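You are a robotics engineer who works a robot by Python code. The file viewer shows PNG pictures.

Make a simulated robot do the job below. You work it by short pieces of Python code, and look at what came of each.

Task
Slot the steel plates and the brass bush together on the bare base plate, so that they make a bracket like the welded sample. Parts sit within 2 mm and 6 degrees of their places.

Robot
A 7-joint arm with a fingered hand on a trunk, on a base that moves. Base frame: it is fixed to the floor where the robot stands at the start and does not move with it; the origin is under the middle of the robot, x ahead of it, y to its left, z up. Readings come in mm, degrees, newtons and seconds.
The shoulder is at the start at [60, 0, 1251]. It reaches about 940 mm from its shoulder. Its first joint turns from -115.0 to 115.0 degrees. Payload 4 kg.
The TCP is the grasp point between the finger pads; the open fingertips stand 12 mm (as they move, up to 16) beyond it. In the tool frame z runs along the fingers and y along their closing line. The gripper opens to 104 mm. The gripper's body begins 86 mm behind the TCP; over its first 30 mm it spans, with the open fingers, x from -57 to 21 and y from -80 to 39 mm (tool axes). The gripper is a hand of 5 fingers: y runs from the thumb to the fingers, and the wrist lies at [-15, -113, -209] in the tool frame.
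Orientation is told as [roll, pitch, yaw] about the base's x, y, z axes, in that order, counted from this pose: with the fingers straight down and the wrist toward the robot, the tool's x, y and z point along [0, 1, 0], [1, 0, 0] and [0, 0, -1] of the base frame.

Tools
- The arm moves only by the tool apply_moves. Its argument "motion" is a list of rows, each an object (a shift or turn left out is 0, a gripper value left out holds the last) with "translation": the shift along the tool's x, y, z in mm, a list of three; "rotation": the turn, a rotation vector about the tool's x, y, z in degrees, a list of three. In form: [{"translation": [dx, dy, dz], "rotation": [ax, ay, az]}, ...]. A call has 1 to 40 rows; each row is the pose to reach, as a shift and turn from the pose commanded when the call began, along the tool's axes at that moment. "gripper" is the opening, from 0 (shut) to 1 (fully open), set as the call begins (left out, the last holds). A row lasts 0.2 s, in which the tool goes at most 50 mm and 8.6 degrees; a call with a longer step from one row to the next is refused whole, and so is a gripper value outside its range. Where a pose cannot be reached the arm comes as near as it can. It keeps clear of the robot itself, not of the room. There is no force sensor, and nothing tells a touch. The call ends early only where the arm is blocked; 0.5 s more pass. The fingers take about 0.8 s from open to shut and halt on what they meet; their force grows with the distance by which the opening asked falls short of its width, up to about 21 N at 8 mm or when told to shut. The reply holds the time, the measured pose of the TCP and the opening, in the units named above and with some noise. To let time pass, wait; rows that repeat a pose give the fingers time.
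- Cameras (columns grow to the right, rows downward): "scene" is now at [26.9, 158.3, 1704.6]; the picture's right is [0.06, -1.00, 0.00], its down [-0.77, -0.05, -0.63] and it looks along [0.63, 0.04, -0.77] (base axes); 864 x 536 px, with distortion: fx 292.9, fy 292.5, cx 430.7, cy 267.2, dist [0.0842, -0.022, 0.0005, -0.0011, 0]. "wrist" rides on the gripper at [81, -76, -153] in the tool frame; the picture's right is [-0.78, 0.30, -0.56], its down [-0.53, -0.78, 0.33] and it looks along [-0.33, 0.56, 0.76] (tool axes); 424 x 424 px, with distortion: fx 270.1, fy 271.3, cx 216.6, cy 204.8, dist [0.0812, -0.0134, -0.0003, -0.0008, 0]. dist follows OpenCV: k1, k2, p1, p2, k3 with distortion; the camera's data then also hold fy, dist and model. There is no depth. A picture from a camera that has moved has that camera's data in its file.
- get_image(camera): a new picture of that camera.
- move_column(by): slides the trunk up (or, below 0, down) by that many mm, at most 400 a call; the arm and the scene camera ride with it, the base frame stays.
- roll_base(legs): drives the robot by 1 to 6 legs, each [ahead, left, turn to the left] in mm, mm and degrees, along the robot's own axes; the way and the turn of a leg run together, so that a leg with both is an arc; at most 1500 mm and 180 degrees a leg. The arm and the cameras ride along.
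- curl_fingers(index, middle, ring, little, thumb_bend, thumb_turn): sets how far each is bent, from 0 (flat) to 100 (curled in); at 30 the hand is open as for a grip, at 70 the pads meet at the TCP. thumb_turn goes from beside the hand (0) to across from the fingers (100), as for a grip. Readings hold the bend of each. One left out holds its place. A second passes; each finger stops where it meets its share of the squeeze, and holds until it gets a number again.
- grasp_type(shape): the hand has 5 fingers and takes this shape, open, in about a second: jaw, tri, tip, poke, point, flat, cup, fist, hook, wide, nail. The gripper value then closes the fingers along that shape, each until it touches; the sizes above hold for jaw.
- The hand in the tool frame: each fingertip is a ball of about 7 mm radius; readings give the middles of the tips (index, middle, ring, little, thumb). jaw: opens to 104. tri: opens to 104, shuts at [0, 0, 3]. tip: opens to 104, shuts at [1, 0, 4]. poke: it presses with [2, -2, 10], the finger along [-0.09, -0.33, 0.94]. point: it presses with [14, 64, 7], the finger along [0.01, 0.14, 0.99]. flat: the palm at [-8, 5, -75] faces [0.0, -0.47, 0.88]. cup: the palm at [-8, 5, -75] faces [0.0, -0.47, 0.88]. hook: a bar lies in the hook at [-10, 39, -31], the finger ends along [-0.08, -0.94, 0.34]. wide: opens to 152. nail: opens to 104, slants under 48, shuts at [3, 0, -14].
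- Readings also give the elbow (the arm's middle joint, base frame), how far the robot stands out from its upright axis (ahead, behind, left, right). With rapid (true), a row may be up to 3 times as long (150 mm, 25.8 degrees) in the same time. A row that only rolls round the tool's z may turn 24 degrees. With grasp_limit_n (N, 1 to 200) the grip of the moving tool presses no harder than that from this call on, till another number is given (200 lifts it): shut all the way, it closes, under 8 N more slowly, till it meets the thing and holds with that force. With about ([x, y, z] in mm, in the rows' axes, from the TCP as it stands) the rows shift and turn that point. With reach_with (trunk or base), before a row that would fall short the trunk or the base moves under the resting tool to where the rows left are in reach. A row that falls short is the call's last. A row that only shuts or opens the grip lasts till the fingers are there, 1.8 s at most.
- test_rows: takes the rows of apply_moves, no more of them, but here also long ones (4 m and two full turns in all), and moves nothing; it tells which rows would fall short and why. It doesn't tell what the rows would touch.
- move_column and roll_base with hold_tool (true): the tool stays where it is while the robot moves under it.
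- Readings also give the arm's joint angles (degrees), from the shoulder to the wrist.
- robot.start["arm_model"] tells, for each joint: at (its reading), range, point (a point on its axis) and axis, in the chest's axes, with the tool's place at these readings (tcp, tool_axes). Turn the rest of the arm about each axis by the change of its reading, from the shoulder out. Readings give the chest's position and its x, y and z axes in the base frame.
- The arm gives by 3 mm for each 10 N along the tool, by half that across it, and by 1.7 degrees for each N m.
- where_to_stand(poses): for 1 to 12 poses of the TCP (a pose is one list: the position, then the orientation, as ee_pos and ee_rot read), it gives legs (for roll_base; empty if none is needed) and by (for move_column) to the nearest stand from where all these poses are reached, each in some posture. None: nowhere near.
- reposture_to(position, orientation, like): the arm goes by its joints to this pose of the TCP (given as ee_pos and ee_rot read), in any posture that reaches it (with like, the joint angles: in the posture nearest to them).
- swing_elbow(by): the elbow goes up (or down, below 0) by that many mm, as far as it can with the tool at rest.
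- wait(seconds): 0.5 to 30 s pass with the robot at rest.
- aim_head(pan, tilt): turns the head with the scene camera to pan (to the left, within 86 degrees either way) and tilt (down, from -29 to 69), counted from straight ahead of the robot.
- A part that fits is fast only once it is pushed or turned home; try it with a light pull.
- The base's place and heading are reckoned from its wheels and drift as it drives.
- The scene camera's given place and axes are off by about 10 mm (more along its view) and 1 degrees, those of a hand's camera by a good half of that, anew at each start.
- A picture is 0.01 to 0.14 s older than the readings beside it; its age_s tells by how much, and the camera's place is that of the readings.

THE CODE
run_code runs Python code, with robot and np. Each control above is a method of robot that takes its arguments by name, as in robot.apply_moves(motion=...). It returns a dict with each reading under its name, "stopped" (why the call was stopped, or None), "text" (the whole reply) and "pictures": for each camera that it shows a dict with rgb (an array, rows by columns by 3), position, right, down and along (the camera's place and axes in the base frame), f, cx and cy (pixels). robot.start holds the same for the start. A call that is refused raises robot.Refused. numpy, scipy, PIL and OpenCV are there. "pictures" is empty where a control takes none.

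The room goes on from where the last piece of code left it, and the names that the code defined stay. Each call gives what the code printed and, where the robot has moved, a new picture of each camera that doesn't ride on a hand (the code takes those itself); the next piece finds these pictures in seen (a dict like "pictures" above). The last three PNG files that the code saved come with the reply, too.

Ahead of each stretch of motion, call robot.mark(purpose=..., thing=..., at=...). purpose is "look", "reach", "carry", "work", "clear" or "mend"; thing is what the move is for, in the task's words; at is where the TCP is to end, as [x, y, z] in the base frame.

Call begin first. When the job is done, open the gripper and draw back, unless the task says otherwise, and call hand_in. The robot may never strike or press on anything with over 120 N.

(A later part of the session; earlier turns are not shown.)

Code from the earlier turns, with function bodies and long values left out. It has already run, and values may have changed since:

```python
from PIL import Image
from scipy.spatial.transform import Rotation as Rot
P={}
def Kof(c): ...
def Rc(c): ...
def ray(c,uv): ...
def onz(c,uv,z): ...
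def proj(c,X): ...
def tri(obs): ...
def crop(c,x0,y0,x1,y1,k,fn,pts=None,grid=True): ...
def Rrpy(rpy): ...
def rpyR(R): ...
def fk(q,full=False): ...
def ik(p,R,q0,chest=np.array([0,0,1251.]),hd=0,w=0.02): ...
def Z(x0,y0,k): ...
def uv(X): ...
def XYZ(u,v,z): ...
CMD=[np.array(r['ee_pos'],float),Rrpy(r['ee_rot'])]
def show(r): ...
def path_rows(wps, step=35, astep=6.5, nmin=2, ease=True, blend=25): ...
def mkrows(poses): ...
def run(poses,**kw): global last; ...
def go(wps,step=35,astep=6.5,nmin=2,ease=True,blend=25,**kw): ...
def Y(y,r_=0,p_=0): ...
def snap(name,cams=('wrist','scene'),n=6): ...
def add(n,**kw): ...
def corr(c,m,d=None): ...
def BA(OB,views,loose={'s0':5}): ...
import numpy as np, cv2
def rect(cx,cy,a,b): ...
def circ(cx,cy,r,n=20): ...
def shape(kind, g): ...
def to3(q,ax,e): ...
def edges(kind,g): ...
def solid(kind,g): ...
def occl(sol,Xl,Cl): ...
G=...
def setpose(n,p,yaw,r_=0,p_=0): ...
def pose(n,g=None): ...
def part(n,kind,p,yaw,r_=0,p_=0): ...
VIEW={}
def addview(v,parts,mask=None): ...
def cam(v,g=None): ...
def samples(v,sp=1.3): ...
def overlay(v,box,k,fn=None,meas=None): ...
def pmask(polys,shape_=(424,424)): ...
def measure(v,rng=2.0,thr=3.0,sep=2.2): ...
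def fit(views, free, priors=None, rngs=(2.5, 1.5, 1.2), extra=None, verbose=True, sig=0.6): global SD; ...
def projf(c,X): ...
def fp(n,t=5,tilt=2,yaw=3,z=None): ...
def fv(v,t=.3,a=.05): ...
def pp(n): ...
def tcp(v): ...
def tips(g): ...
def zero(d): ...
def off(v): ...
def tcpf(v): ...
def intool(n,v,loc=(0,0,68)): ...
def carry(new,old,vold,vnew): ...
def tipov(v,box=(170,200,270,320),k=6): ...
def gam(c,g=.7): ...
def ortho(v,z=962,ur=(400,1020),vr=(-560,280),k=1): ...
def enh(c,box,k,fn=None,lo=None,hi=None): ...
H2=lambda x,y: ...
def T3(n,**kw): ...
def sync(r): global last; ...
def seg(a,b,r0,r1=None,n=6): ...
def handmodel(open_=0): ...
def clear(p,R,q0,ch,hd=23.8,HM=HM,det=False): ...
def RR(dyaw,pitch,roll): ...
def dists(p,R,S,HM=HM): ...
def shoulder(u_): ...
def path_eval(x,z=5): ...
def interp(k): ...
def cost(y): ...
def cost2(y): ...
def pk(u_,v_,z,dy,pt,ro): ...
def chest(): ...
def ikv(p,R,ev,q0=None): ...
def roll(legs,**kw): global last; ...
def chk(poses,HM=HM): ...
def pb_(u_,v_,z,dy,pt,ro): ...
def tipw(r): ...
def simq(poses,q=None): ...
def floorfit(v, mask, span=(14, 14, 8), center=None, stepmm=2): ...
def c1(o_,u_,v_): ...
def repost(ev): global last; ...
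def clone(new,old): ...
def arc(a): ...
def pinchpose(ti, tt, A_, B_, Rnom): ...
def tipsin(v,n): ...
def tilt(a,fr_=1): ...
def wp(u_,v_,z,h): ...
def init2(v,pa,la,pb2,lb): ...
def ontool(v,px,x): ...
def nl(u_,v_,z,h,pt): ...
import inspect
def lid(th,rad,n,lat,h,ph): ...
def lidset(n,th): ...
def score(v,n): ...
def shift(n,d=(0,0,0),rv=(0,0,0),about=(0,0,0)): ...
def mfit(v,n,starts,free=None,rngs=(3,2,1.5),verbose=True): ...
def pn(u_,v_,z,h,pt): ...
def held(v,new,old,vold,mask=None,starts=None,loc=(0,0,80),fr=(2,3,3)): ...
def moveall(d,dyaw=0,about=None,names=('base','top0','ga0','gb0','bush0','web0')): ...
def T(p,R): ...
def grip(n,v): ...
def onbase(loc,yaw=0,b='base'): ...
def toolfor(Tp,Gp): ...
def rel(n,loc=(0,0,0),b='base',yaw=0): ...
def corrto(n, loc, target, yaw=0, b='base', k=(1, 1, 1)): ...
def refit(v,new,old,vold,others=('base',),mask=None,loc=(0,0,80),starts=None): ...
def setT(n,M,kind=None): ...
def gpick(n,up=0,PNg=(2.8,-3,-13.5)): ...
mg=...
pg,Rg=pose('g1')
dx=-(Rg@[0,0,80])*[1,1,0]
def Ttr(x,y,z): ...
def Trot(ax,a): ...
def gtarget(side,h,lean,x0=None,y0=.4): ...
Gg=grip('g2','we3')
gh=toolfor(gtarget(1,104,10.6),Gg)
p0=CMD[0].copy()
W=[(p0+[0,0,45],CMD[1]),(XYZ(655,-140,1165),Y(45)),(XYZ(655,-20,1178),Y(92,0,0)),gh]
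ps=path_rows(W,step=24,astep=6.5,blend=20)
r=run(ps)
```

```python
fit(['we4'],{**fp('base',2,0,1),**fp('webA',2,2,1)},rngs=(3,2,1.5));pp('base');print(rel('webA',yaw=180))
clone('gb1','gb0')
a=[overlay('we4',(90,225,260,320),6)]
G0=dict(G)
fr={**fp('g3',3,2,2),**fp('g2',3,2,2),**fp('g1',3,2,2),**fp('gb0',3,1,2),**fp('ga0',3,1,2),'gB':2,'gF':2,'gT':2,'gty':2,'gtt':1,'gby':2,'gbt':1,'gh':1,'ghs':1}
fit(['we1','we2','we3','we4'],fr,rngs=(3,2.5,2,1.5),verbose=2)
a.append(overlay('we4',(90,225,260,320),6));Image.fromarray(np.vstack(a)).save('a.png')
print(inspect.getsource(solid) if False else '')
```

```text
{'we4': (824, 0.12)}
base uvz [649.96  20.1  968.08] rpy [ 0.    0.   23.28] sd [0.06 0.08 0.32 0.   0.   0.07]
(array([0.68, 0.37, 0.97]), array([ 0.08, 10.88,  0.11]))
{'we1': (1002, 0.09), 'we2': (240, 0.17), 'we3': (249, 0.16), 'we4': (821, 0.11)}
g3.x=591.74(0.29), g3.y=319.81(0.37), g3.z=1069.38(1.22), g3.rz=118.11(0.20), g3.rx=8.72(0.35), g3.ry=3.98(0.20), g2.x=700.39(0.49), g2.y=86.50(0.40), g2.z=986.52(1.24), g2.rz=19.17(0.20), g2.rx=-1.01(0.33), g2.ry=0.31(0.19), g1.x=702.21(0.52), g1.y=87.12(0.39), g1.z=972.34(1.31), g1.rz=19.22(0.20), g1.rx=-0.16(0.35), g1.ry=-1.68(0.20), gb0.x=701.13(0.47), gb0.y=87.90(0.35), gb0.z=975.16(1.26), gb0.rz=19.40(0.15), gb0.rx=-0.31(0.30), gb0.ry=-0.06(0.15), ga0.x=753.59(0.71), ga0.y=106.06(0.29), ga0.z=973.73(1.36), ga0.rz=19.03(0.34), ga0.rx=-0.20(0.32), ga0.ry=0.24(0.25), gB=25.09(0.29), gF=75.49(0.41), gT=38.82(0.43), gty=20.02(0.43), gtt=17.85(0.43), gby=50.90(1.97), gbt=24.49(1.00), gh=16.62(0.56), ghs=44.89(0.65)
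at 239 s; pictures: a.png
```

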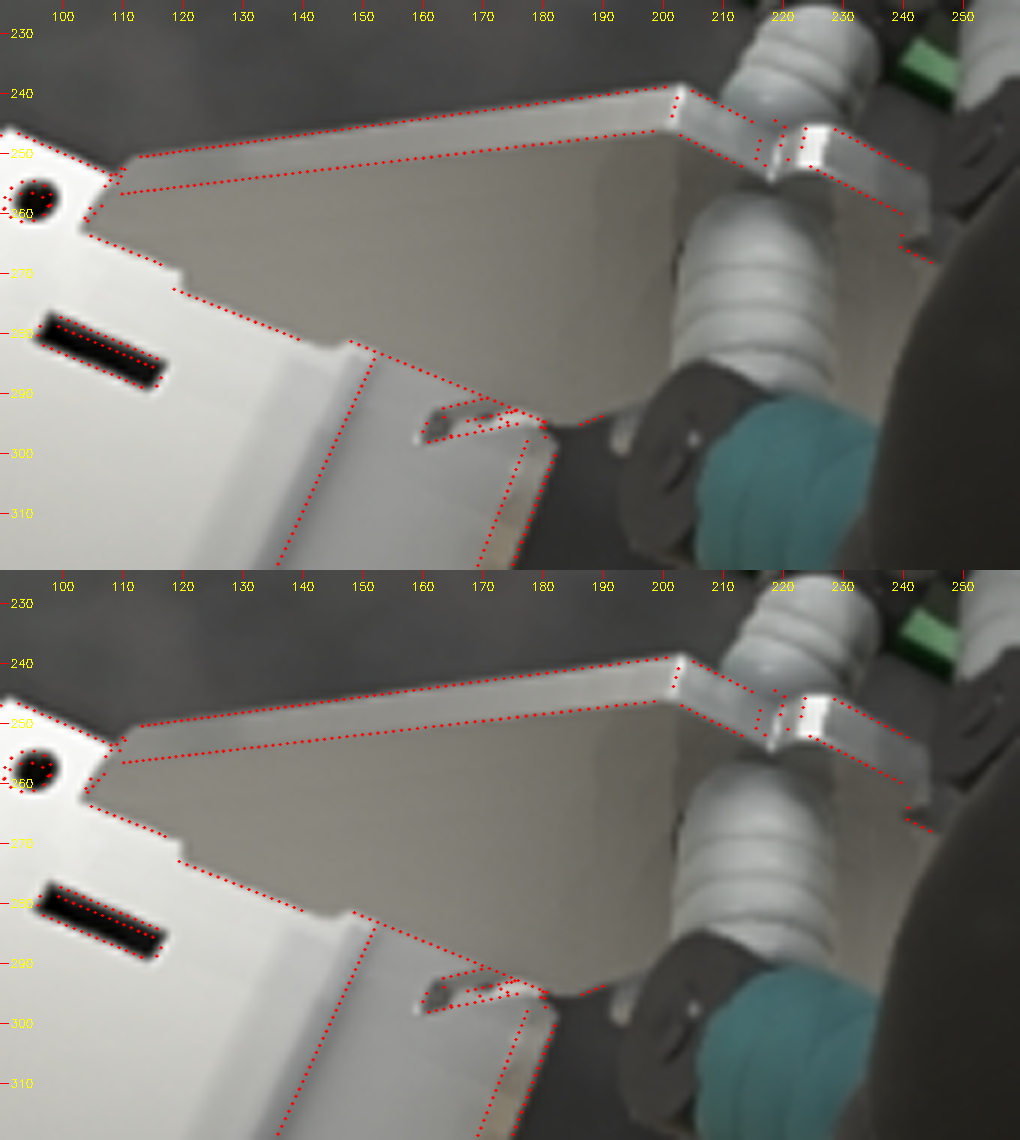

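```python
G.update(gty=19.0,gtt=16.,gby=48.5,gbt=23.3,gF=75,gT=39,gB=25,gh=16,ghs=45)
fr={**fp('g3',3,2,2),**fp('g2',3,2,2),**fp('g1',3,2,2),**fp('gb0',3,.3,2),**fp('ga0',3,.3,2),'gB':2,'gF':2,'gT':2,'gh':1,'ghs':.5}
fit(['we1','we2','we3','we4'],fr,rngs=(3,2.5,2,1.5),verbose=2,priors={'gb0.rx':0,'gb0.ry':0,'ga0.rx':0,'ga0.ry':0})
a=[overlay('we4',(90,225,260,310),6),overlay('we1',(80,230,250,310),6)];Image.fromarray(np.vstack(a)).save('a.png')
def relw(n,loc=(0,0,0),w='webA',side=1):
    # gusset in the web's (leaning) frame: x back, y left, z up the web
    F=T(*pose(w))@Trot('z',180)@Ttr(0,40*side,0);M=np.linalg.inv(F)@T(*pose(n));R=M[:3,:3]@Trot('z',-90)[:3,:3]
    return (M@np.r_[loc,1])[:3].round(2),Rot.from_matrix(R).as_euler('xyz',degrees=True).round(2)
print(relw('g3'))
```

```text
{'we1': (1008, 0.09), 'we2': (244, 0.16), 'we3': (251, 0.15), 'we4': (828, 0.11)}
g3.x=591.70(0.27), g3.y=319.90(0.33), g3.z=1068.91(1.11), g3.rz=118.23(0.17), g3.rx=9.14(0.26), g3.ry=4.03(0.19), g2.x=700.59(0.45), g2.y=86.41(0.38), g2.z=985.98(1.17), g2.rz=19.25(0.17), g2.rx=-0.64(0.22), g2.ry=0.37(0.18), g1.x=702.46(0.48), g1.y=87.03(0.38), g1.z=971.59(1.24), g1.rz=19.29(0.18), g1.rx=0.36(0.24), g1.ry=-1.54(0.20), gb0.x=701.46(0.41), gb0.y=87.72(0.32), gb0.z=974.21(1.04), gb0.rz=19.44(0.13), gb0.rx=-0.04(0.16), gb0.ry=0.05(0.13), ga0.x=753.74(0.57), ga0.y=106.08(0.25), ga0.z=973.66(1.04), ga0.rz=19.31(0.30), ga0.rx=-0.01(0.17), ga0.ry=0.21(0.19), gB=25.13(0.27), gF=75.60(0.35), gT=39.31(0.17), gh=16.74(0.52), ghs=44.96(0.43)
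(array([  0.27,  -2.86, 101.69]), array([-4.95, -1.72,  4.15]))
at 239 s; pictures: a.png
```

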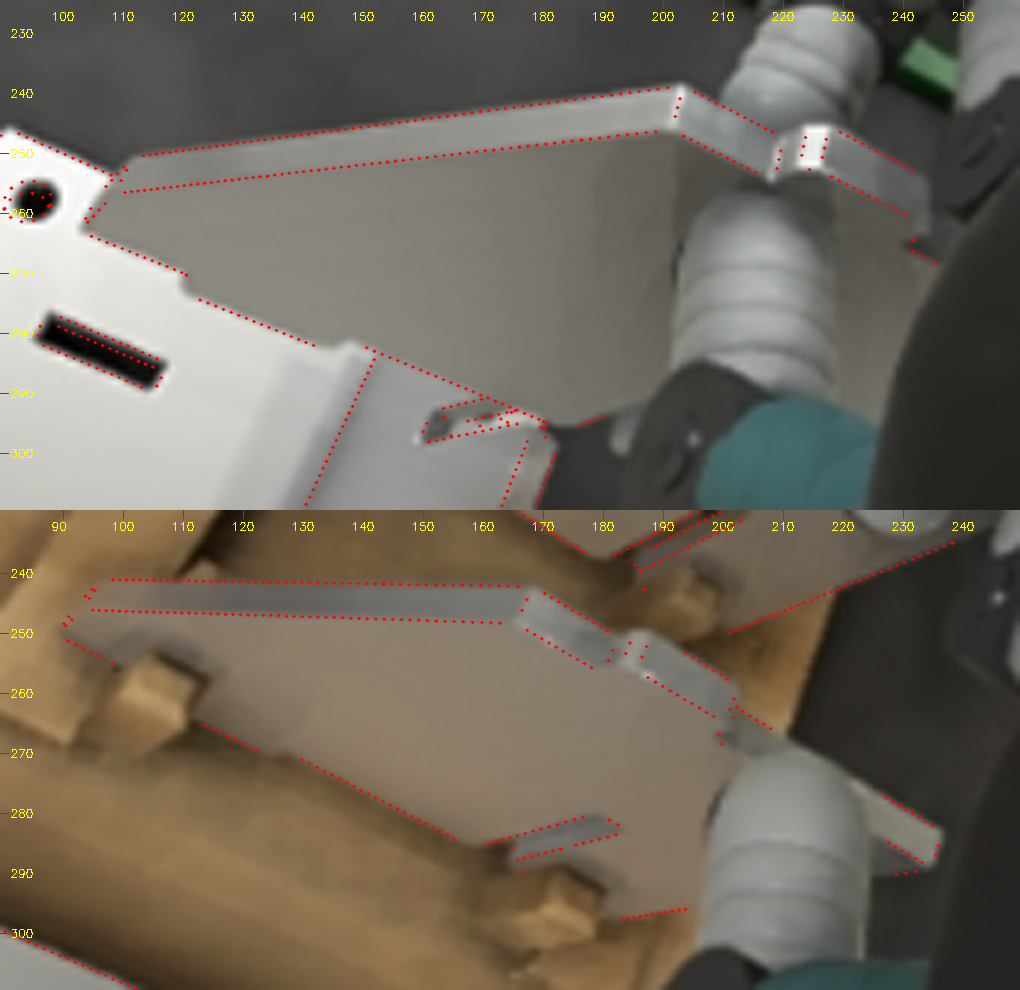

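```python
G.update(gF=75,gT=39,gB=25,gh=16,ghs=45,whs=45,H=90,th=6,bd=7,wtt=24,wbt=30,d=40)
fit(['we4'],{**fp('g3',3,2,2),**fp('base',2,0,1),**fp('webA',2,2,1)},rngs=(2,1.5));print(relw('g3'),rel('webA',yaw=180))
def corrw(n,target,side,w='webA',k=(1,1,1),loc=(0,0,0)):
    pl,e=relw(n,loc,w,side);F=T(*pose(w))@Trot('z',180)@Ttr(0,40*side,0);pb,Rb=F[:3,3],F[:3,:3]
    D=Rb@Rot.from_euler('xyz',e*np.array(k),degrees=True).as_matrix().T@Rb.T
    X=pb+Rb@pl;return pb+Rb@np.array(target,float)+D@(CMD[0]-X),D@CMD[1]
g=corrw('g3',(0,0,94),1,k=(1.2,1.1,1));print(uv(g[0]),rpyR(g[1]))
r=go([g],step=8,astep=3)
snap('e5',['wrist']);print(r['fingertips'])
def gfit(v,new,old,vold,side=1,others=(),wlean=None,starts=None):
    held(v,new,old,vold,mask=mg,loc=(0,23,82),starts=starts or [((0,0,0),(c_,a,b),(0,23,82)) for c_ in(-1.5,1.5) for a in(-1.5,1.5) for b in(-1.5,1.5)])
    VIEW[v]['parts']=[new,'webA','base']+list(others)
    fit([v],fp('base',2,0,1),rngs=(3,2),verbose=False)
    setT('webA',T(*pose('base'))@WREL[0]) 
    if wlean is not None: mfit(v,'webA',[((0,0,0),(0,a,0)) for a in wlean],free=fp('webA',1.5,2,1))
    fr={**fp(new,2,2,2),**fp('base',2,0,1),**fp('webA',1.5,2,1)}
    fit([v],fr,rngs=(2,1.5,1.2));WREL[0]=np.linalg.inv(T(*pose('base')))@T(*pose('webA'))
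    print('web',rel('webA',yaw=180));print('gusset in web',relw(new,side=side),'slot end',relw(new,(0,0,45),side=side)[0]);print('tab in base',rel(new,(0,48.5,-7),yaw=90)[0]-[-48.5,40*side,0],rel(new,yaw=90))
WREL=[np.linalg.inv(T(*pose('base')))@T(*pose('webA'))]
gfit('we5','g4','g3','we4')
overlay('we5',(60,200,270,400),5,'a.png')
```

```text
{'we4': (824, 0.12)}
(array([ -0.63,  -3.36, 103.26]), array([-4.67, -1.72,  3.98])) (array([0.73, 0.35, 0.58]), array([ 0.06, 10.81,  0.11]))
[ 663.71   64.94 1133.47] [ 13.42  -4.82 108.41]
t 239.9 stop None uvz [ 661.59   64.   1133.9 ] rot [13.4, -4.8, 108.6] w 0.4 | cmd [ 663.71   64.94 1133.47] [ 13.42  -4.82 108.41] q [28.2, 53.9, 42.1, 70.4, 10.6, 72.1, -83.5]
[[4.1, 3.5, -14.6], [-7.7, -2.1, -59.2], [-25.9, -4.8, -65.2], [-37.6, -5.3, -71.6], [2.1, -12.7, -14.6]]
{'we5': (256, 0.11)}
scores [4.14, 4.14, 4.14, 4.13, 4.13, 4.13, 2.33, 2.26]
g4 uvz [ 669.13   57.91 1061.42] rpy [ 10.09  -0.31 115.  ] sd [0.26 0.25 0.89 0.24 0.17 0.15]
in tool (array([  2.56,  -5.82, -12.3 ]), array([-2.67,  5.64,  5.07]))
[[ 9.14 23.56 85.24]
 [-7.09 23.07 83.61]]
{'we5': (867, 0.11)}
web (array([0.76, 0.09, 0.73]), array([ 0.13, 11.02,  0.12]))
gusset in web (array([ 1.65, -1.9 , 95.15]), array([-0.16, -0.92,  1.79])) slot end [  0.92  -1.79 140.15]
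tab in base [20.05 -3.58 95.5 ] (array([20.5 , 38.03, 93.9 ]), array([ 0.31, 10.08,  1.93]))
at 240 s; pictures: scene, a.png
```

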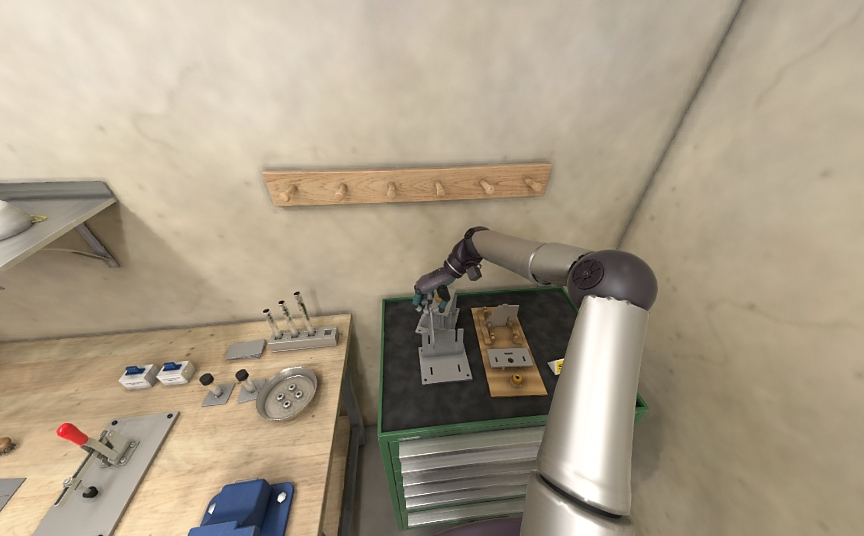

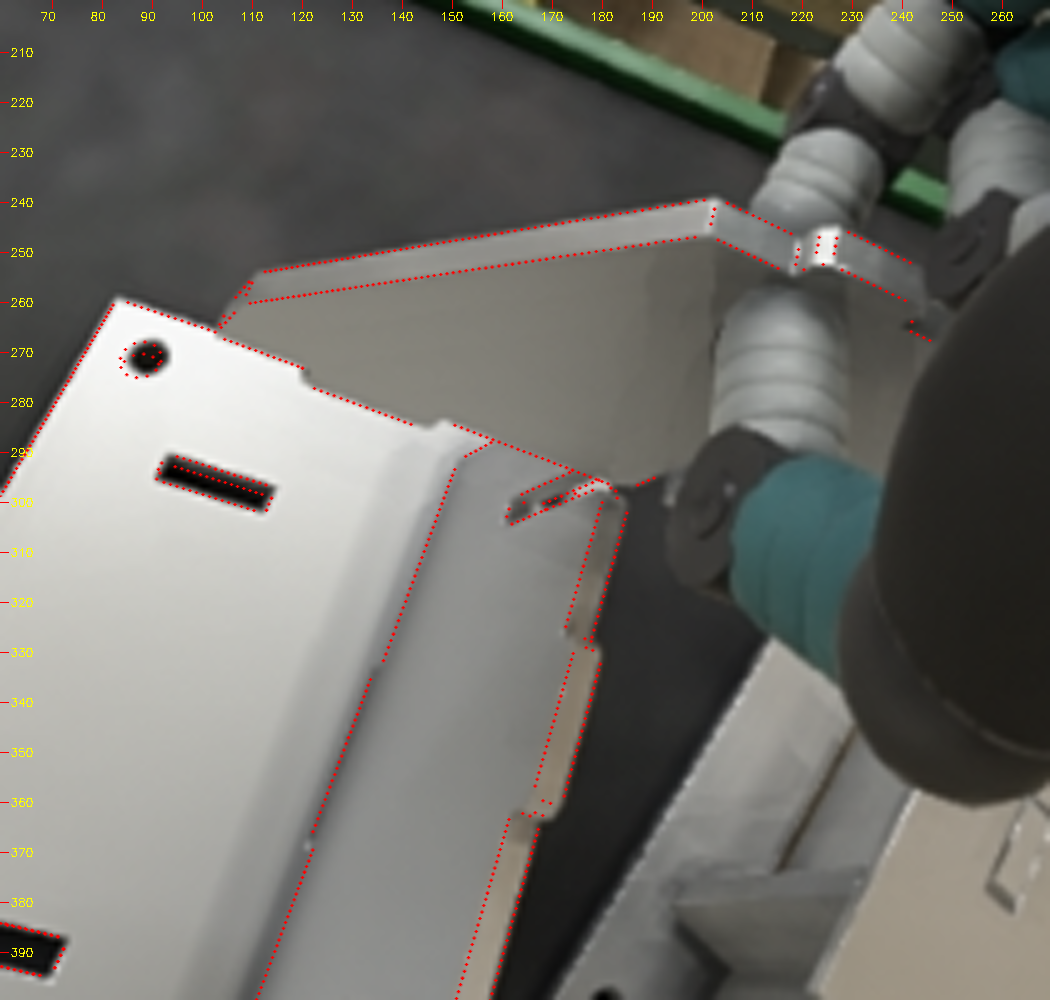

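```python
g1_=corrw('g4',(0,0.3,92),1,k=(1,1,1.1));g2_=corrw('g4',(0,0.3,50.5),1,k=(1,1,1.1))
ps=path_rows([g1_],step=3,nmin=2,ease=False)
p0,R0c=CMD[0].copy(),CMD[1].copy();CMD[0],CMD[1]=g1_;ps+=path_rows([g2_],step=9);CMD[0],CMD[1]=p0,R0c
r=run(ps)
snap('e6',['wrist']);print(r['fingertips'])
gfit('we6','g5','g4','we5')
overlay('we6',(60,200,270,400),5,'a.png')
```

```text
t 241.9 stop None uvz [ 653.55   68.58 1091.1 ] rot [14.2, -4.3, 106.6] w 0.4 | cmd [ 654.99   67.73 1090.02] [ 14.33  -4.5  106.38] q [28.5, 56.3, 40.9, 74.6, 10.4, 66.0, -84.4]
[[4.9, 1.6, -13.9], [-7.7, -2.1, -59.2], [-25.9, -4.8, -65.2], [-37.6, -5.3, -71.6], [1.6, -12.9, -13.4]]
{'we6': (261, 0.13)}
scores [4.05, 4.05, 4.05, 4.04, 4.04, 4.04, 4.03, 2.33]
g5 uvz [ 660.25   60.21 1017.5 ] rpy [ 10.9    0.51 113.21] sd [0.38 0.27 1.01 0.31 0.17 0.2 ]
in tool (array([  2.1 ,  -5.54, -11.4 ]), array([-2.65,  6.25,  5.39]))
[[ 7.06 24.96 85.38]
 [-7.55 23.14 83.19]]
{'we6': (783, 0.1)}
web (array([0.65, 0.17, 0.15]), array([ 0.03, 10.79,  0.08]))
gusset in web (array([ 0.33,  0.96, 49.94]), array([-0.52,  0.15, -0.2 ])) slot end [ 0.45  1.37 94.94]
tab in base [ 9.82  1.16 51.49] (array([10.27, 41.12, 49.16]), array([-0.53, 10.94, -0.12]))
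at 242 s; pictures: scene, a.png
```

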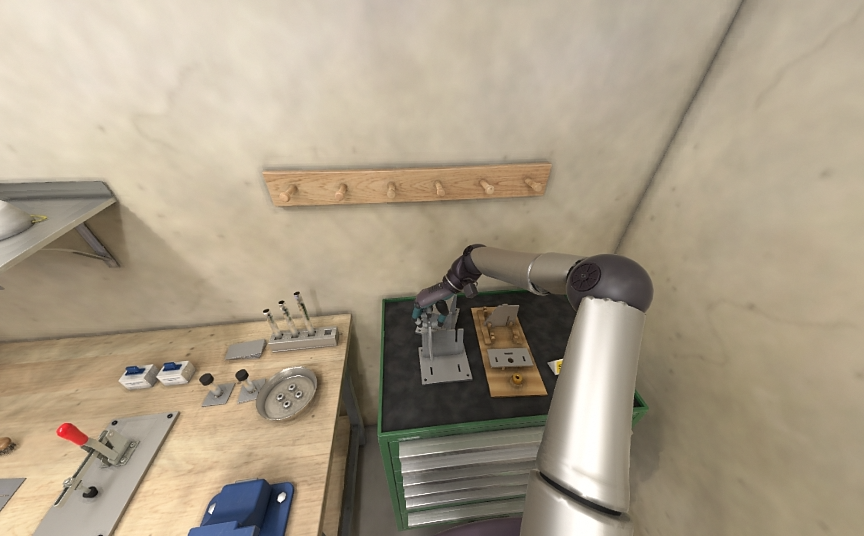

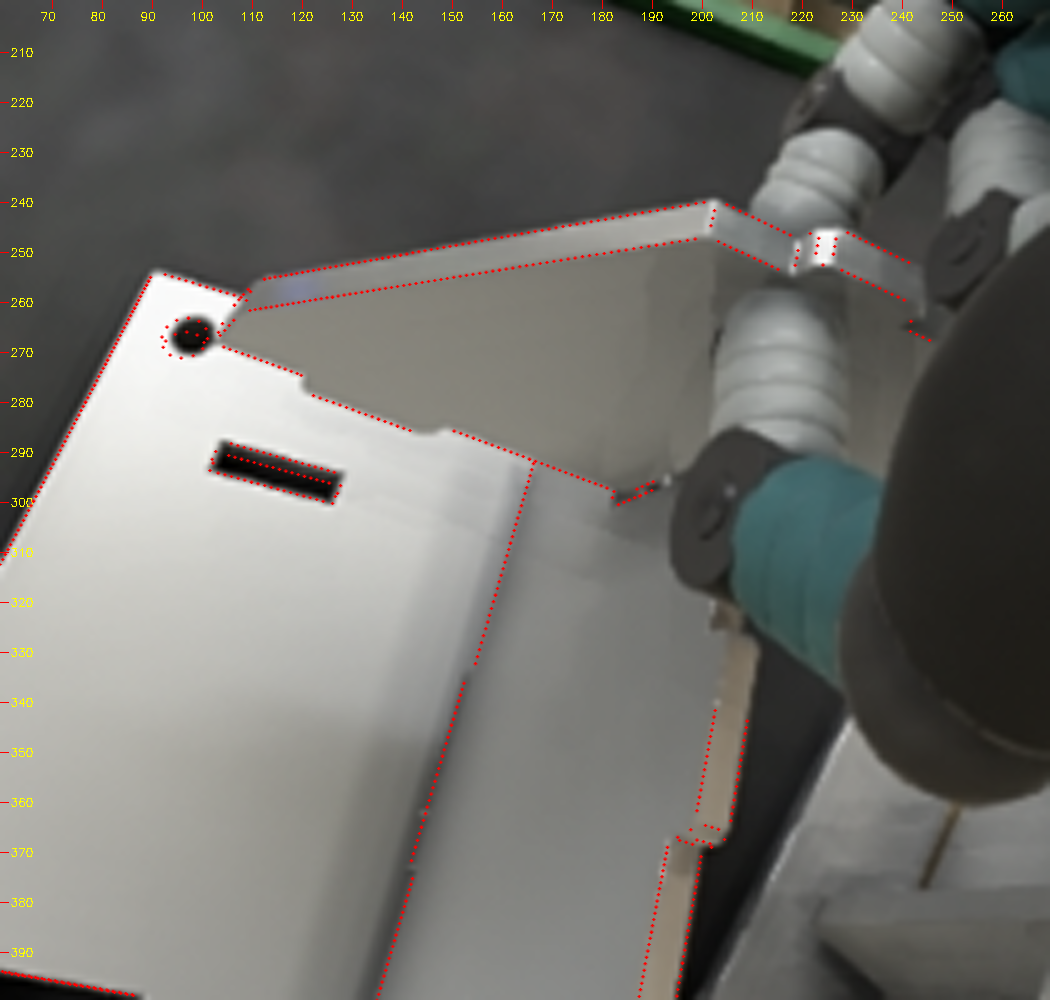

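```python
g1_=corrw('g5',(0,0.0,46),1,k=(.8,0,0));g2_=corrw('g5',(0,0.0,26),1,k=(.8,0,0))
r=go([g1_,g2_],step=5,blend=1.5)
snap('e7',['wrist']);print(r['fingertips'])
gfit('we7','g6','g5','we6')
overlay('we7',(60,200,270,400),5,'a.png')
```

```text
t 243.6 stop None uvz [ 650.88   66.69 1071.9 ] rot [14.0, -4.7, 106.3] w 0.7 | cmd [ 650.19   66.28 1066.61] [ 14.38  -4.9  106.29] q [28.9, 57.9, 40.8, 75.5, 10.3, 64.3, -85.9]
[[5.0, 2.3, -15.0], [-7.7, -2.1, -59.2], [-25.9, -4.8, -65.2], [-37.6, -5.3, -71.6], [3.2, -13.6, -14.2]]
{'we7': (192, 0.15)}
scores [3.07, 2.75, 2.71, 2.6, 2.5, 2.37, 2.36, 2.25]
g6 uvz [ 657.63   58.19 1005.25] rpy [  8.69   1.75 115.74] sd [0.67 0.56 1.45 0.44 0.28 0.51]
in tool (array([  4.59,  -4.5 , -14.86]), array([-4.45,  8.56,  7.58]))
[[ 6.7  22.43 83.11]
 [-9.01 22.99 79.97]]
{'we7': (762, 0.12)}
web (array([ 0.5 , -0.  ,  0.54]), array([ 0.13, 11.62,  0.17]))
gusset in web (array([ 0.19, -1.27, 38.14]), array([-2.2 , -3.3 ,  1.75])) slot end [-2.45  0.38 83.03]
tab in base [ 7.81 -3.19 38.03] (array([ 8.27, 38.67, 37.95]), array([-1.71,  8.3 ,  1.93]))
at 244 s; pictures: scene, a.png
```

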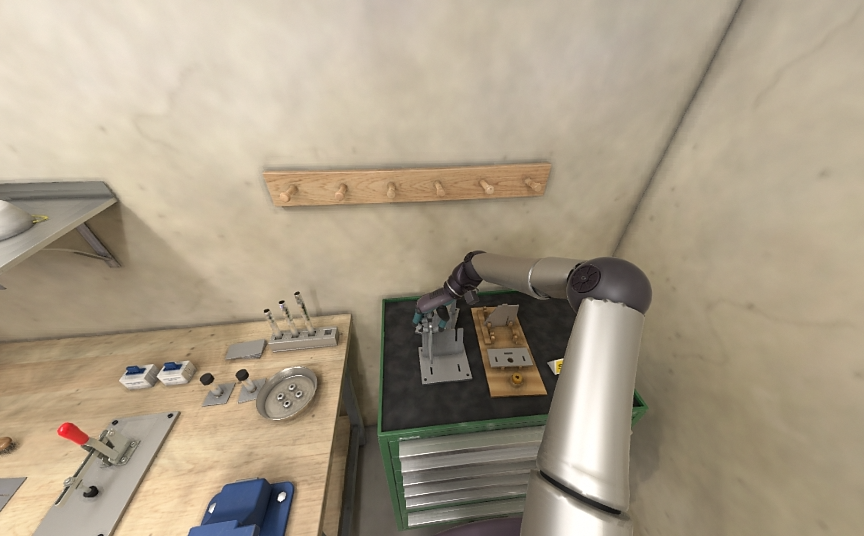

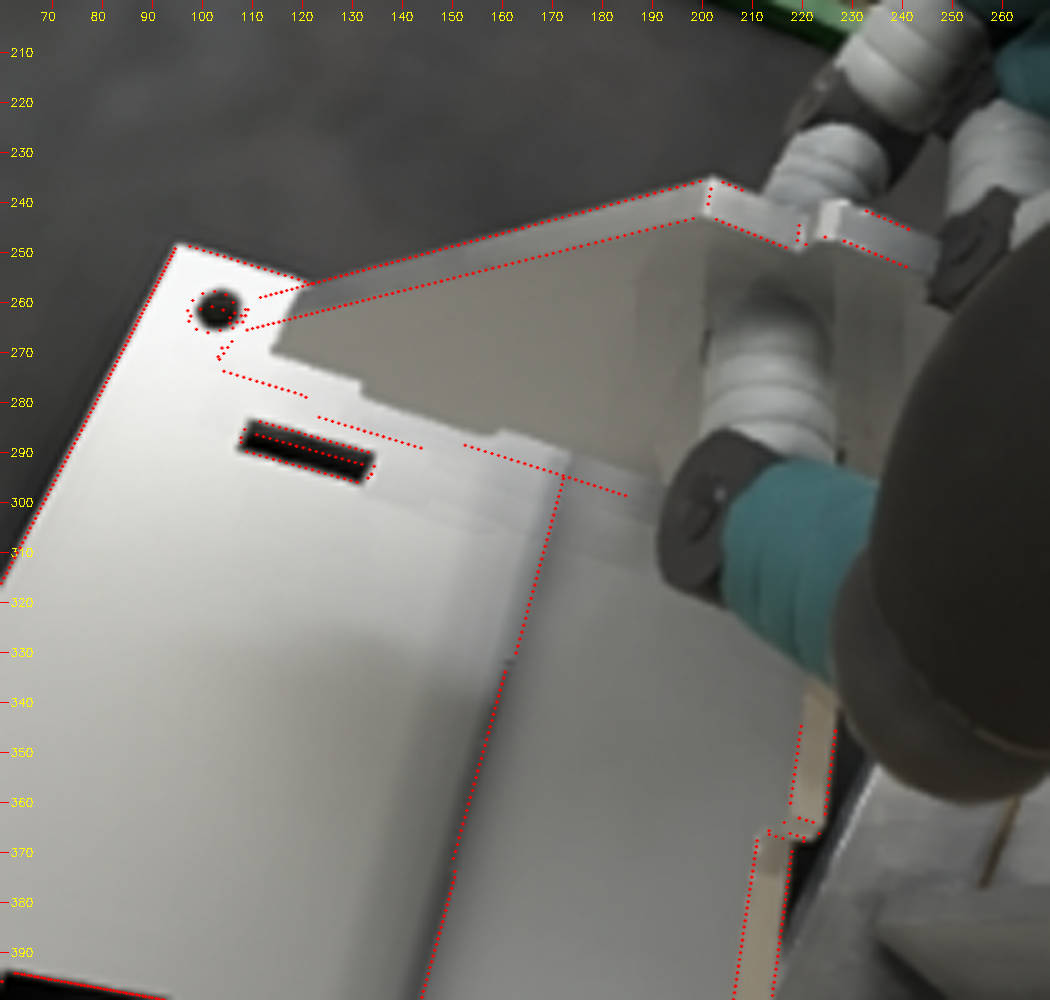

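```python
gfit('we7','g6','g5','we6',starts=[((0,0,dz),(c_,a,b),(0,23,82)) for dz in(3,6) for c_ in(-12,-9,-6) for a in(-1,1.5) for b in(0,3)])
overlay('we7',(90,220,270,380),5.8,'a.png')
```

```text
{'we7': (228, 0.1)}
scores [4.03, 4.02, 4.02, 4.01, 4.01, 4.01, 3.84, 2.59, 2.59, 2.58, 2.58, 2.31, 2.24, 2.23, 2.22, 2.2, 2.06, 1.99, 1.95, 1.87, 1.7, 1.64, 1.51, 1.47]
g6 uvz [ 665.27   59.87 1010.38] rpy [  3.5   -1.04 112.72] sd [0.32 0.39 1.28 0.28 0.19 0.19]
in tool (array([  5.22,  -5.9 , -18.82]), array([-9.89,  5.15,  5.27]))
[[ 8.45 22.57 78.8 ]
 [-7.41 22.62 76.54]]
{'we7': (793, 0.1)}
web (array([0.49, 0.  , 0.61]), array([ 0.12, 11.6 ,  0.16]))
gusset in web (array([ 6.39,  0.94, 43.72]), array([ 1.06, -8.13, -0.49])) slot end [ 0.02  0.16 88.26]
tab in base [15.11  1.31 38.19] (array([15.45, 40.89, 42.24]), array([ 1.08,  3.48, -0.35]))
at 244 s; pictures: a.png
```

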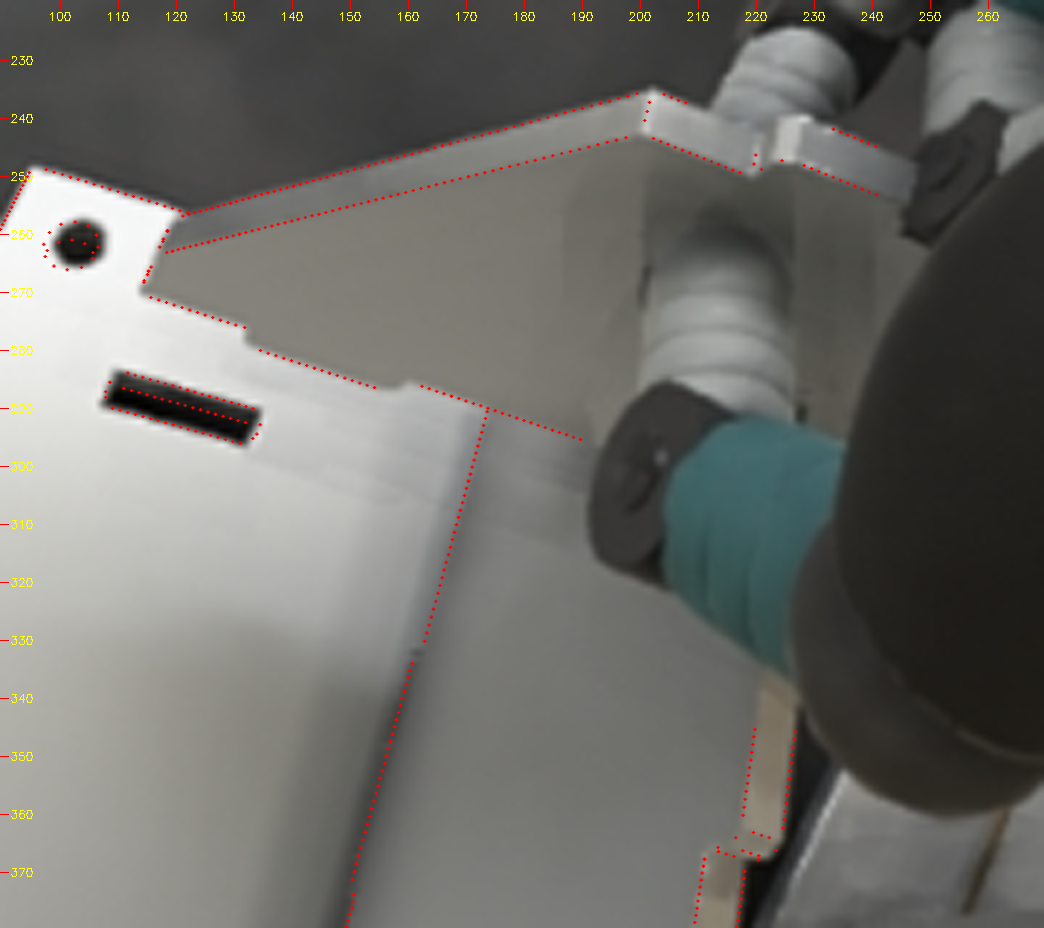

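```python
BN0=T(XYZ(648.8,21.0,968.4),Rot.from_euler('z',23.17,degrees=True).as_matrix())
def toolrel(v,b='base'): return BN0@np.linalg.inv(T(*pose(b)))@T(*tcpf(v))
M7=toolrel('we7');print('e7 cmd-true',uv(P['we7']['cmd'][0]-M7[:3,3]))
clone('b7','base');clone('w7','webA')
VIEW['we6']['parts']=['base','g5'];fit(['we6'],fp('base',2,0,1),rngs=(3,2,1.5));M6=toolrel('we6');OFF=P['we6']['cmd'][0]-M6[:3,3];print('e6 cmd-true',uv(OFF),Rot.from_matrix(P['we6']['cmd'][1]@M6[:3,:3].T).as_rotvec(degrees=True))
clone('base','b7')
Gg=grip('g6','we7')
def wtarget(side,h,lean,x=0,y=0,dl=0): return BN0@Ttr(.06*lean,0.1,.045*abs(lean))@Trot('y',lean)@Ttr(x,40*side+y,h+45)@Trot('y',dl)@Ttr(0,0,-45)@Trot('z',90)
ga=toolfor(wtarget(1,47.5,11,dl=-6),Gg);gb=toolfor(wtarget(1,48.5,11,dl=-.5),Gg)
W=[(ga[0]+OFF,ga[1]),(gb[0]+OFF,gb[1])];print([(uv(p),rpyR(R)) for p,R in W])
robot.mark(purpose="mend",thing="first gusset: free it from the slot's mouth and square it",at=list(W[-1][0]))
r=go(W,step=5,astep=2.5,blend=1)
snap('e8',['wrist']);print(r['fingertips'])
gfit('we8','g7','g6','we7',starts=[((0,0,dz),(c_,a,b),(0,23,78)) for dz in(0,-2) for c_ in(-2,1,4) for a in(-1,1.5) for b in(-1,1)])
print('cmd-true',uv(CMD[0]-toolrel('we8')[:3,3]))
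overlay('we8',(90,220,270,380),5.8,'a.png')
```

```text
e7 cmd-true [ 2.23 -1.73 -8.  ]
{'we6': (575, 0.1)}
e6 cmd-true [ 2.68 -1.53 -1.28] [ 0.15  0.31 -0.  ]
[(array([ 651.23,   66.77, 1077.86]), array([ 15.35,  -3.56, 106.76])), (array([ 653.38,   66.76, 1080.56]), array([ 20.83,  -2.94, 106.45]))]
t 245.4 stop None uvz [ 651.05   66.84 1081.9 ] rot [20.7, -2.9, 106.4] w 0.0 | cmd [ 653.38   66.76 1080.56] [ 20.83  -2.94 106.45] q [25.6, 59.8, 38.8, 69.1, 9.7, 72.5, -80.3]
[[5.3, 1.4, -14.6], [-7.7, -2.1, -59.2], [-25.9, -4.8, -65.2], [-37.6, -5.3, -71.6], [3.2, -13.6, -14.2]]
{'we8': (232, 0.09)}
scores [4.23, 4.23, 4.23, 4.23, 4.23, 4.23, 4.23, 4.23, 4.23, 4.23, 4.23, 4.23, 4.23, 4.22, 4.22, 4.22, 4.22, 4.22, 3.07, 2.98, 2.97, 2.97, 2.97, 2.96]
g7 uvz [ 662.17   60.54 1015.88] rpy [  9.09  -0.3  113.8 ] sd [0.44 0.32 1.3  0.28 0.18 0.2 ]
in tool (array([  5.28,  -6.1 , -17.55]), array([-11.1 ,   5.02,   6.03]))
[[ 7.69 22.68 79.61]
 [-7.35 22.51 77.82]]
{'we8': (722, 0.1)}
web (array([ 0.58, -0.63,  0.5 ]), array([-0.06, 10.6 ,  0.04]))
gusset in web (array([ 2.03,  0.53, 47.22]), array([ 0.24, -1.52,  0.7 ])) slot end [ 0.84  0.33 92.2 ]
tab in base [10.74 -0.64 47.24] (array([11.23, 39.96, 46.5 ]), array([0.31, 9.08, 0.75]))
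cmd-true [ 3.26 -0.76 -0.96]
at 245 s; pictures: scene, a.png
```

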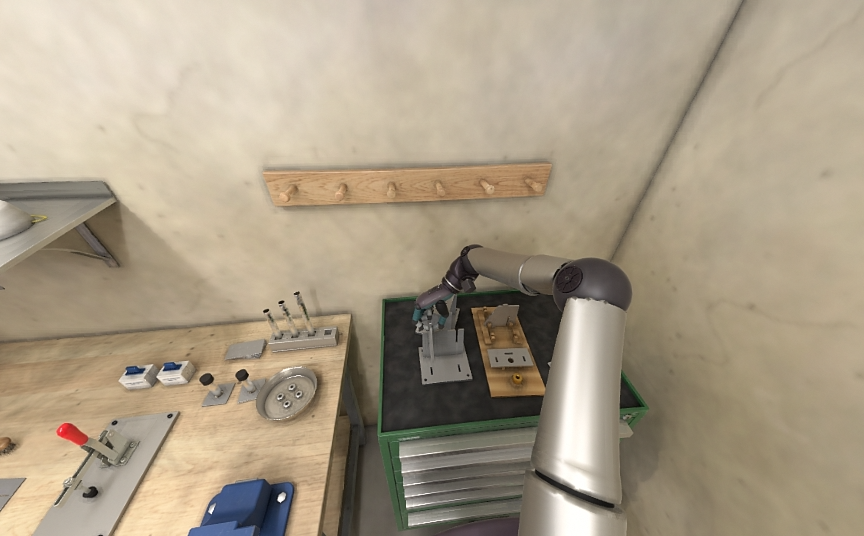

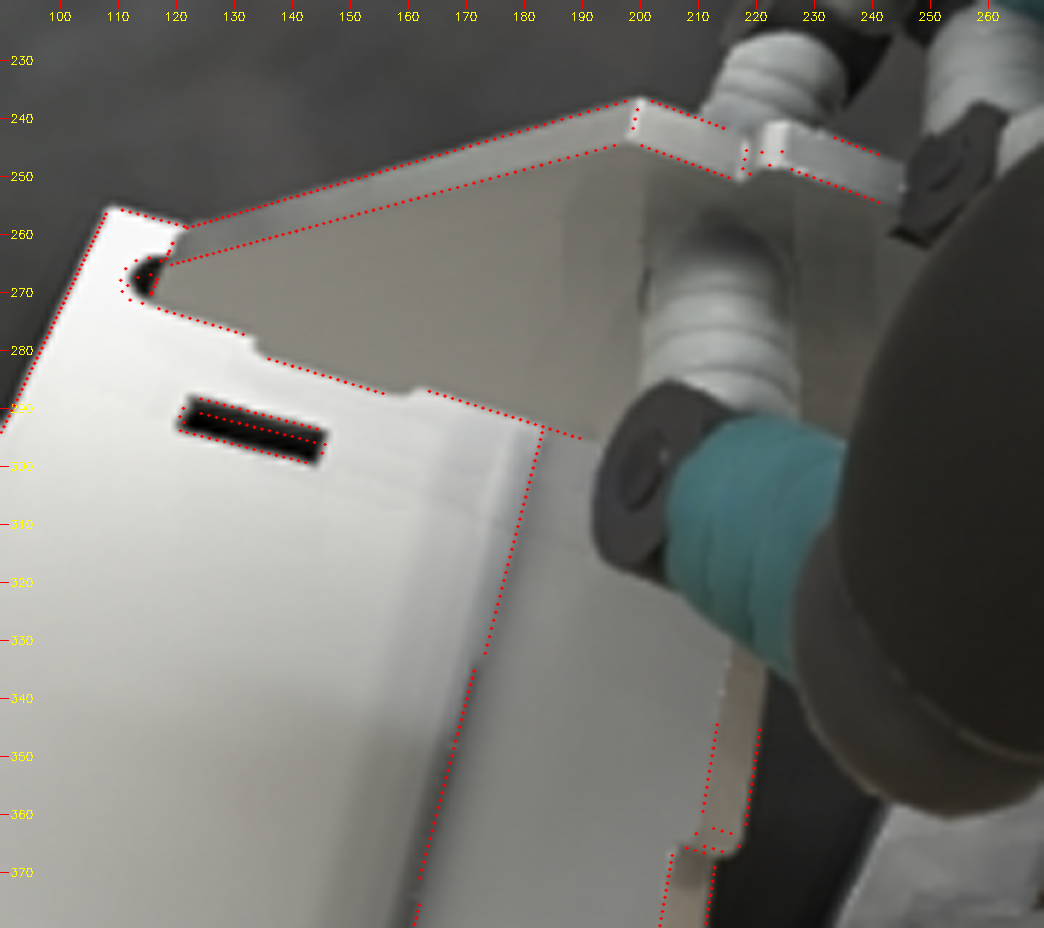

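```python
g=corrw('g7',(-.1,0.4,46.3),1,k=(0,1.25,0));print(uv(g[0]-CMD[0]))
r=go([g],step=3,astep=1.5)
snap('e9',['wrist']);print(r['fingertips'])
gfit('we9','g8','g7','we8')
print('cmd-true',uv(CMD[0]-toolrel('we9')[:3,3]))
overlay('we9',(90,220,300,424),4.8,'a.png')
```

```text
[-0.12 -0.13 -0.25]
t 246.0 stop None uvz [ 650.4    66.36 1080.  ] rot [22.4, -3.0, 106.3] w 0.0 | cmd [ 653.26   66.63 1080.3 ] [ 22.72  -2.71 106.36] q [25.1, 60.7, 38.5, 67.7, 9.8, 74.0, -79.4]
[[5.3, 1.4, -14.6], [-7.7, -2.1, -59.2], [-25.9, -4.8, -65.2], [-37.6, -5.3, -71.6], [3.2, -13.6, -14.2]]
{'we9': (221, 0.1)}
scores [4.19, 4.19, 4.18, 4.17, 4.17, 4.16, 4.16, 2.37]
g8 uvz [ 659.93   58.99 1014.58] rpy [ 10.11   0.11 113.24] sd [0.53 0.33 1.39 0.3  0.19 0.23]
in tool (array([  5.7 ,  -6.25, -18.16]), array([-11.88,   5.35,   5.21]))
[[ 7.89 22.51 78.99]
 [-7.14 22.17 77.07]]
{'we9': (686, 0.1)}
web (array([ 0.71, -0.68, -0.24]), array([-0.23, 11.03,  0.02]))
gusset in web (array([ 0.9 ,  0.15, 47.48]), array([ 0.12, -0.94, -0.01])) slot end [ 0.16  0.05 92.47]
tab in base [10.15 -0.36 47.64] (array([10.63, 39.66, 46.03]), array([-0.11, 10.1 ,  0.01]))
cmd-true [ 2.62 -1.54 -0.21]
at 246 s; pictures: scene, a.png
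```

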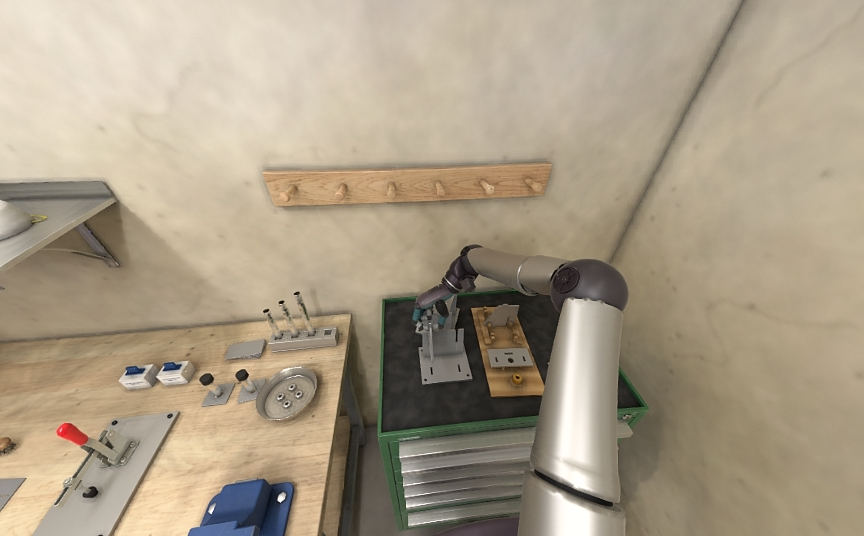

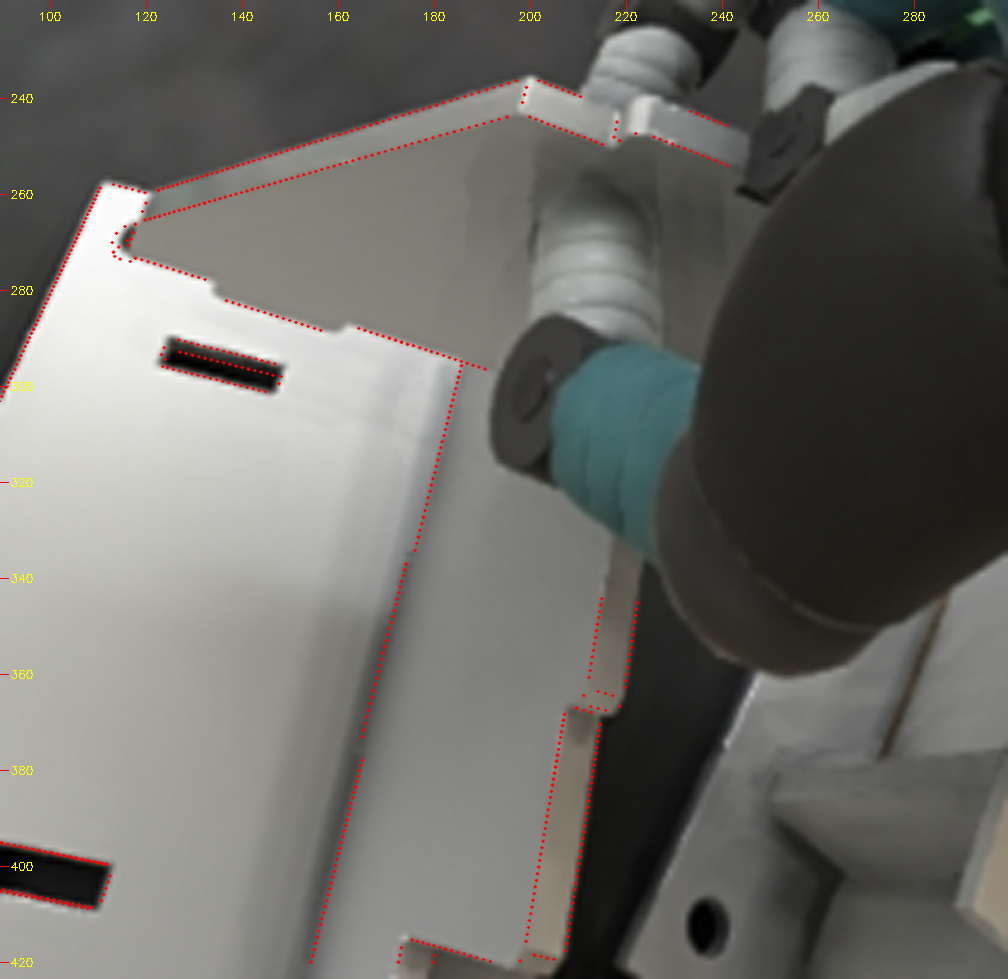

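```python
robot.mark(purpose="carry",thing="first gusset (steel plate) into the web's left slot",at=list(CMD[0]+XYZ(-20,0,-45)))
g1_=corrw('g8',(-.2,0.2,46),1,k=(0,.8,0));g2_=corrw('g8',(-.2,0.2,39),1,k=(0,.8,0))
r=go([g1_,g2_],step=2.5,astep=1.5,blend=.5)
snap('e10',['wrist']);print(r['fingertips'])
gfit('we10','g9','g8','we9')
print('cmd-true',uv(CMD[0]-toolrel('we10')[:3,3]))
overlay('we10',(90,220,300,424),4.8,'a.png')
```

```text
t 247.9 stop None uvz [ 649.22   67.64 1071.4 ] rot [23.4, -2.5, 106.3] w 0.0 | cmd [ 651.42   66.66 1072.27] [ 23.46  -2.62 106.32] q [24.6, 61.8, 38.0, 67.1, 9.6, 74.4, -79.1]
[[3.6, 2.1, -13.4], [-7.7, -2.1, -59.2], [-25.9, -4.8, -65.2], [-37.6, -5.3, -71.6], [2.2, -13.9, -14.3]]
{'we10': (223, 0.12)}
scores [4.25, 4.25, 4.24, 4.24, 4.24, 4.24, 4.23, 2.33]
g9 uvz [ 659.25   58.49 1006.43] rpy [ 10.56   0.56 113.83] sd [0.52 0.31 1.36 0.29 0.19 0.22]
in tool (array([  5.62,  -6.43, -18.46]), array([-12.31,   5.87,   5.69]))
[[ 8.76 21.1  77.31]
 [-7.31 21.45 76.62]]
{'we10': (623, 0.1)}
web (array([ 0.57, -0.96, -1.19]), array([-0.42, 11.04, -0.16]))
gusset in web (array([-0.16, -0.49, 39.7 ]), array([-0.34, -0.44,  0.8 ])) slot end [-0.51 -0.23 84.69]
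tab in base [ 7.61 -1.82 39.56] (array([ 8.07, 38.82, 37.52]), array([-0.6 , 10.61,  0.66]))
cmd-true [ 3.07 -1.31  0.16]
at 248 s; pictures: scene, a.png
```

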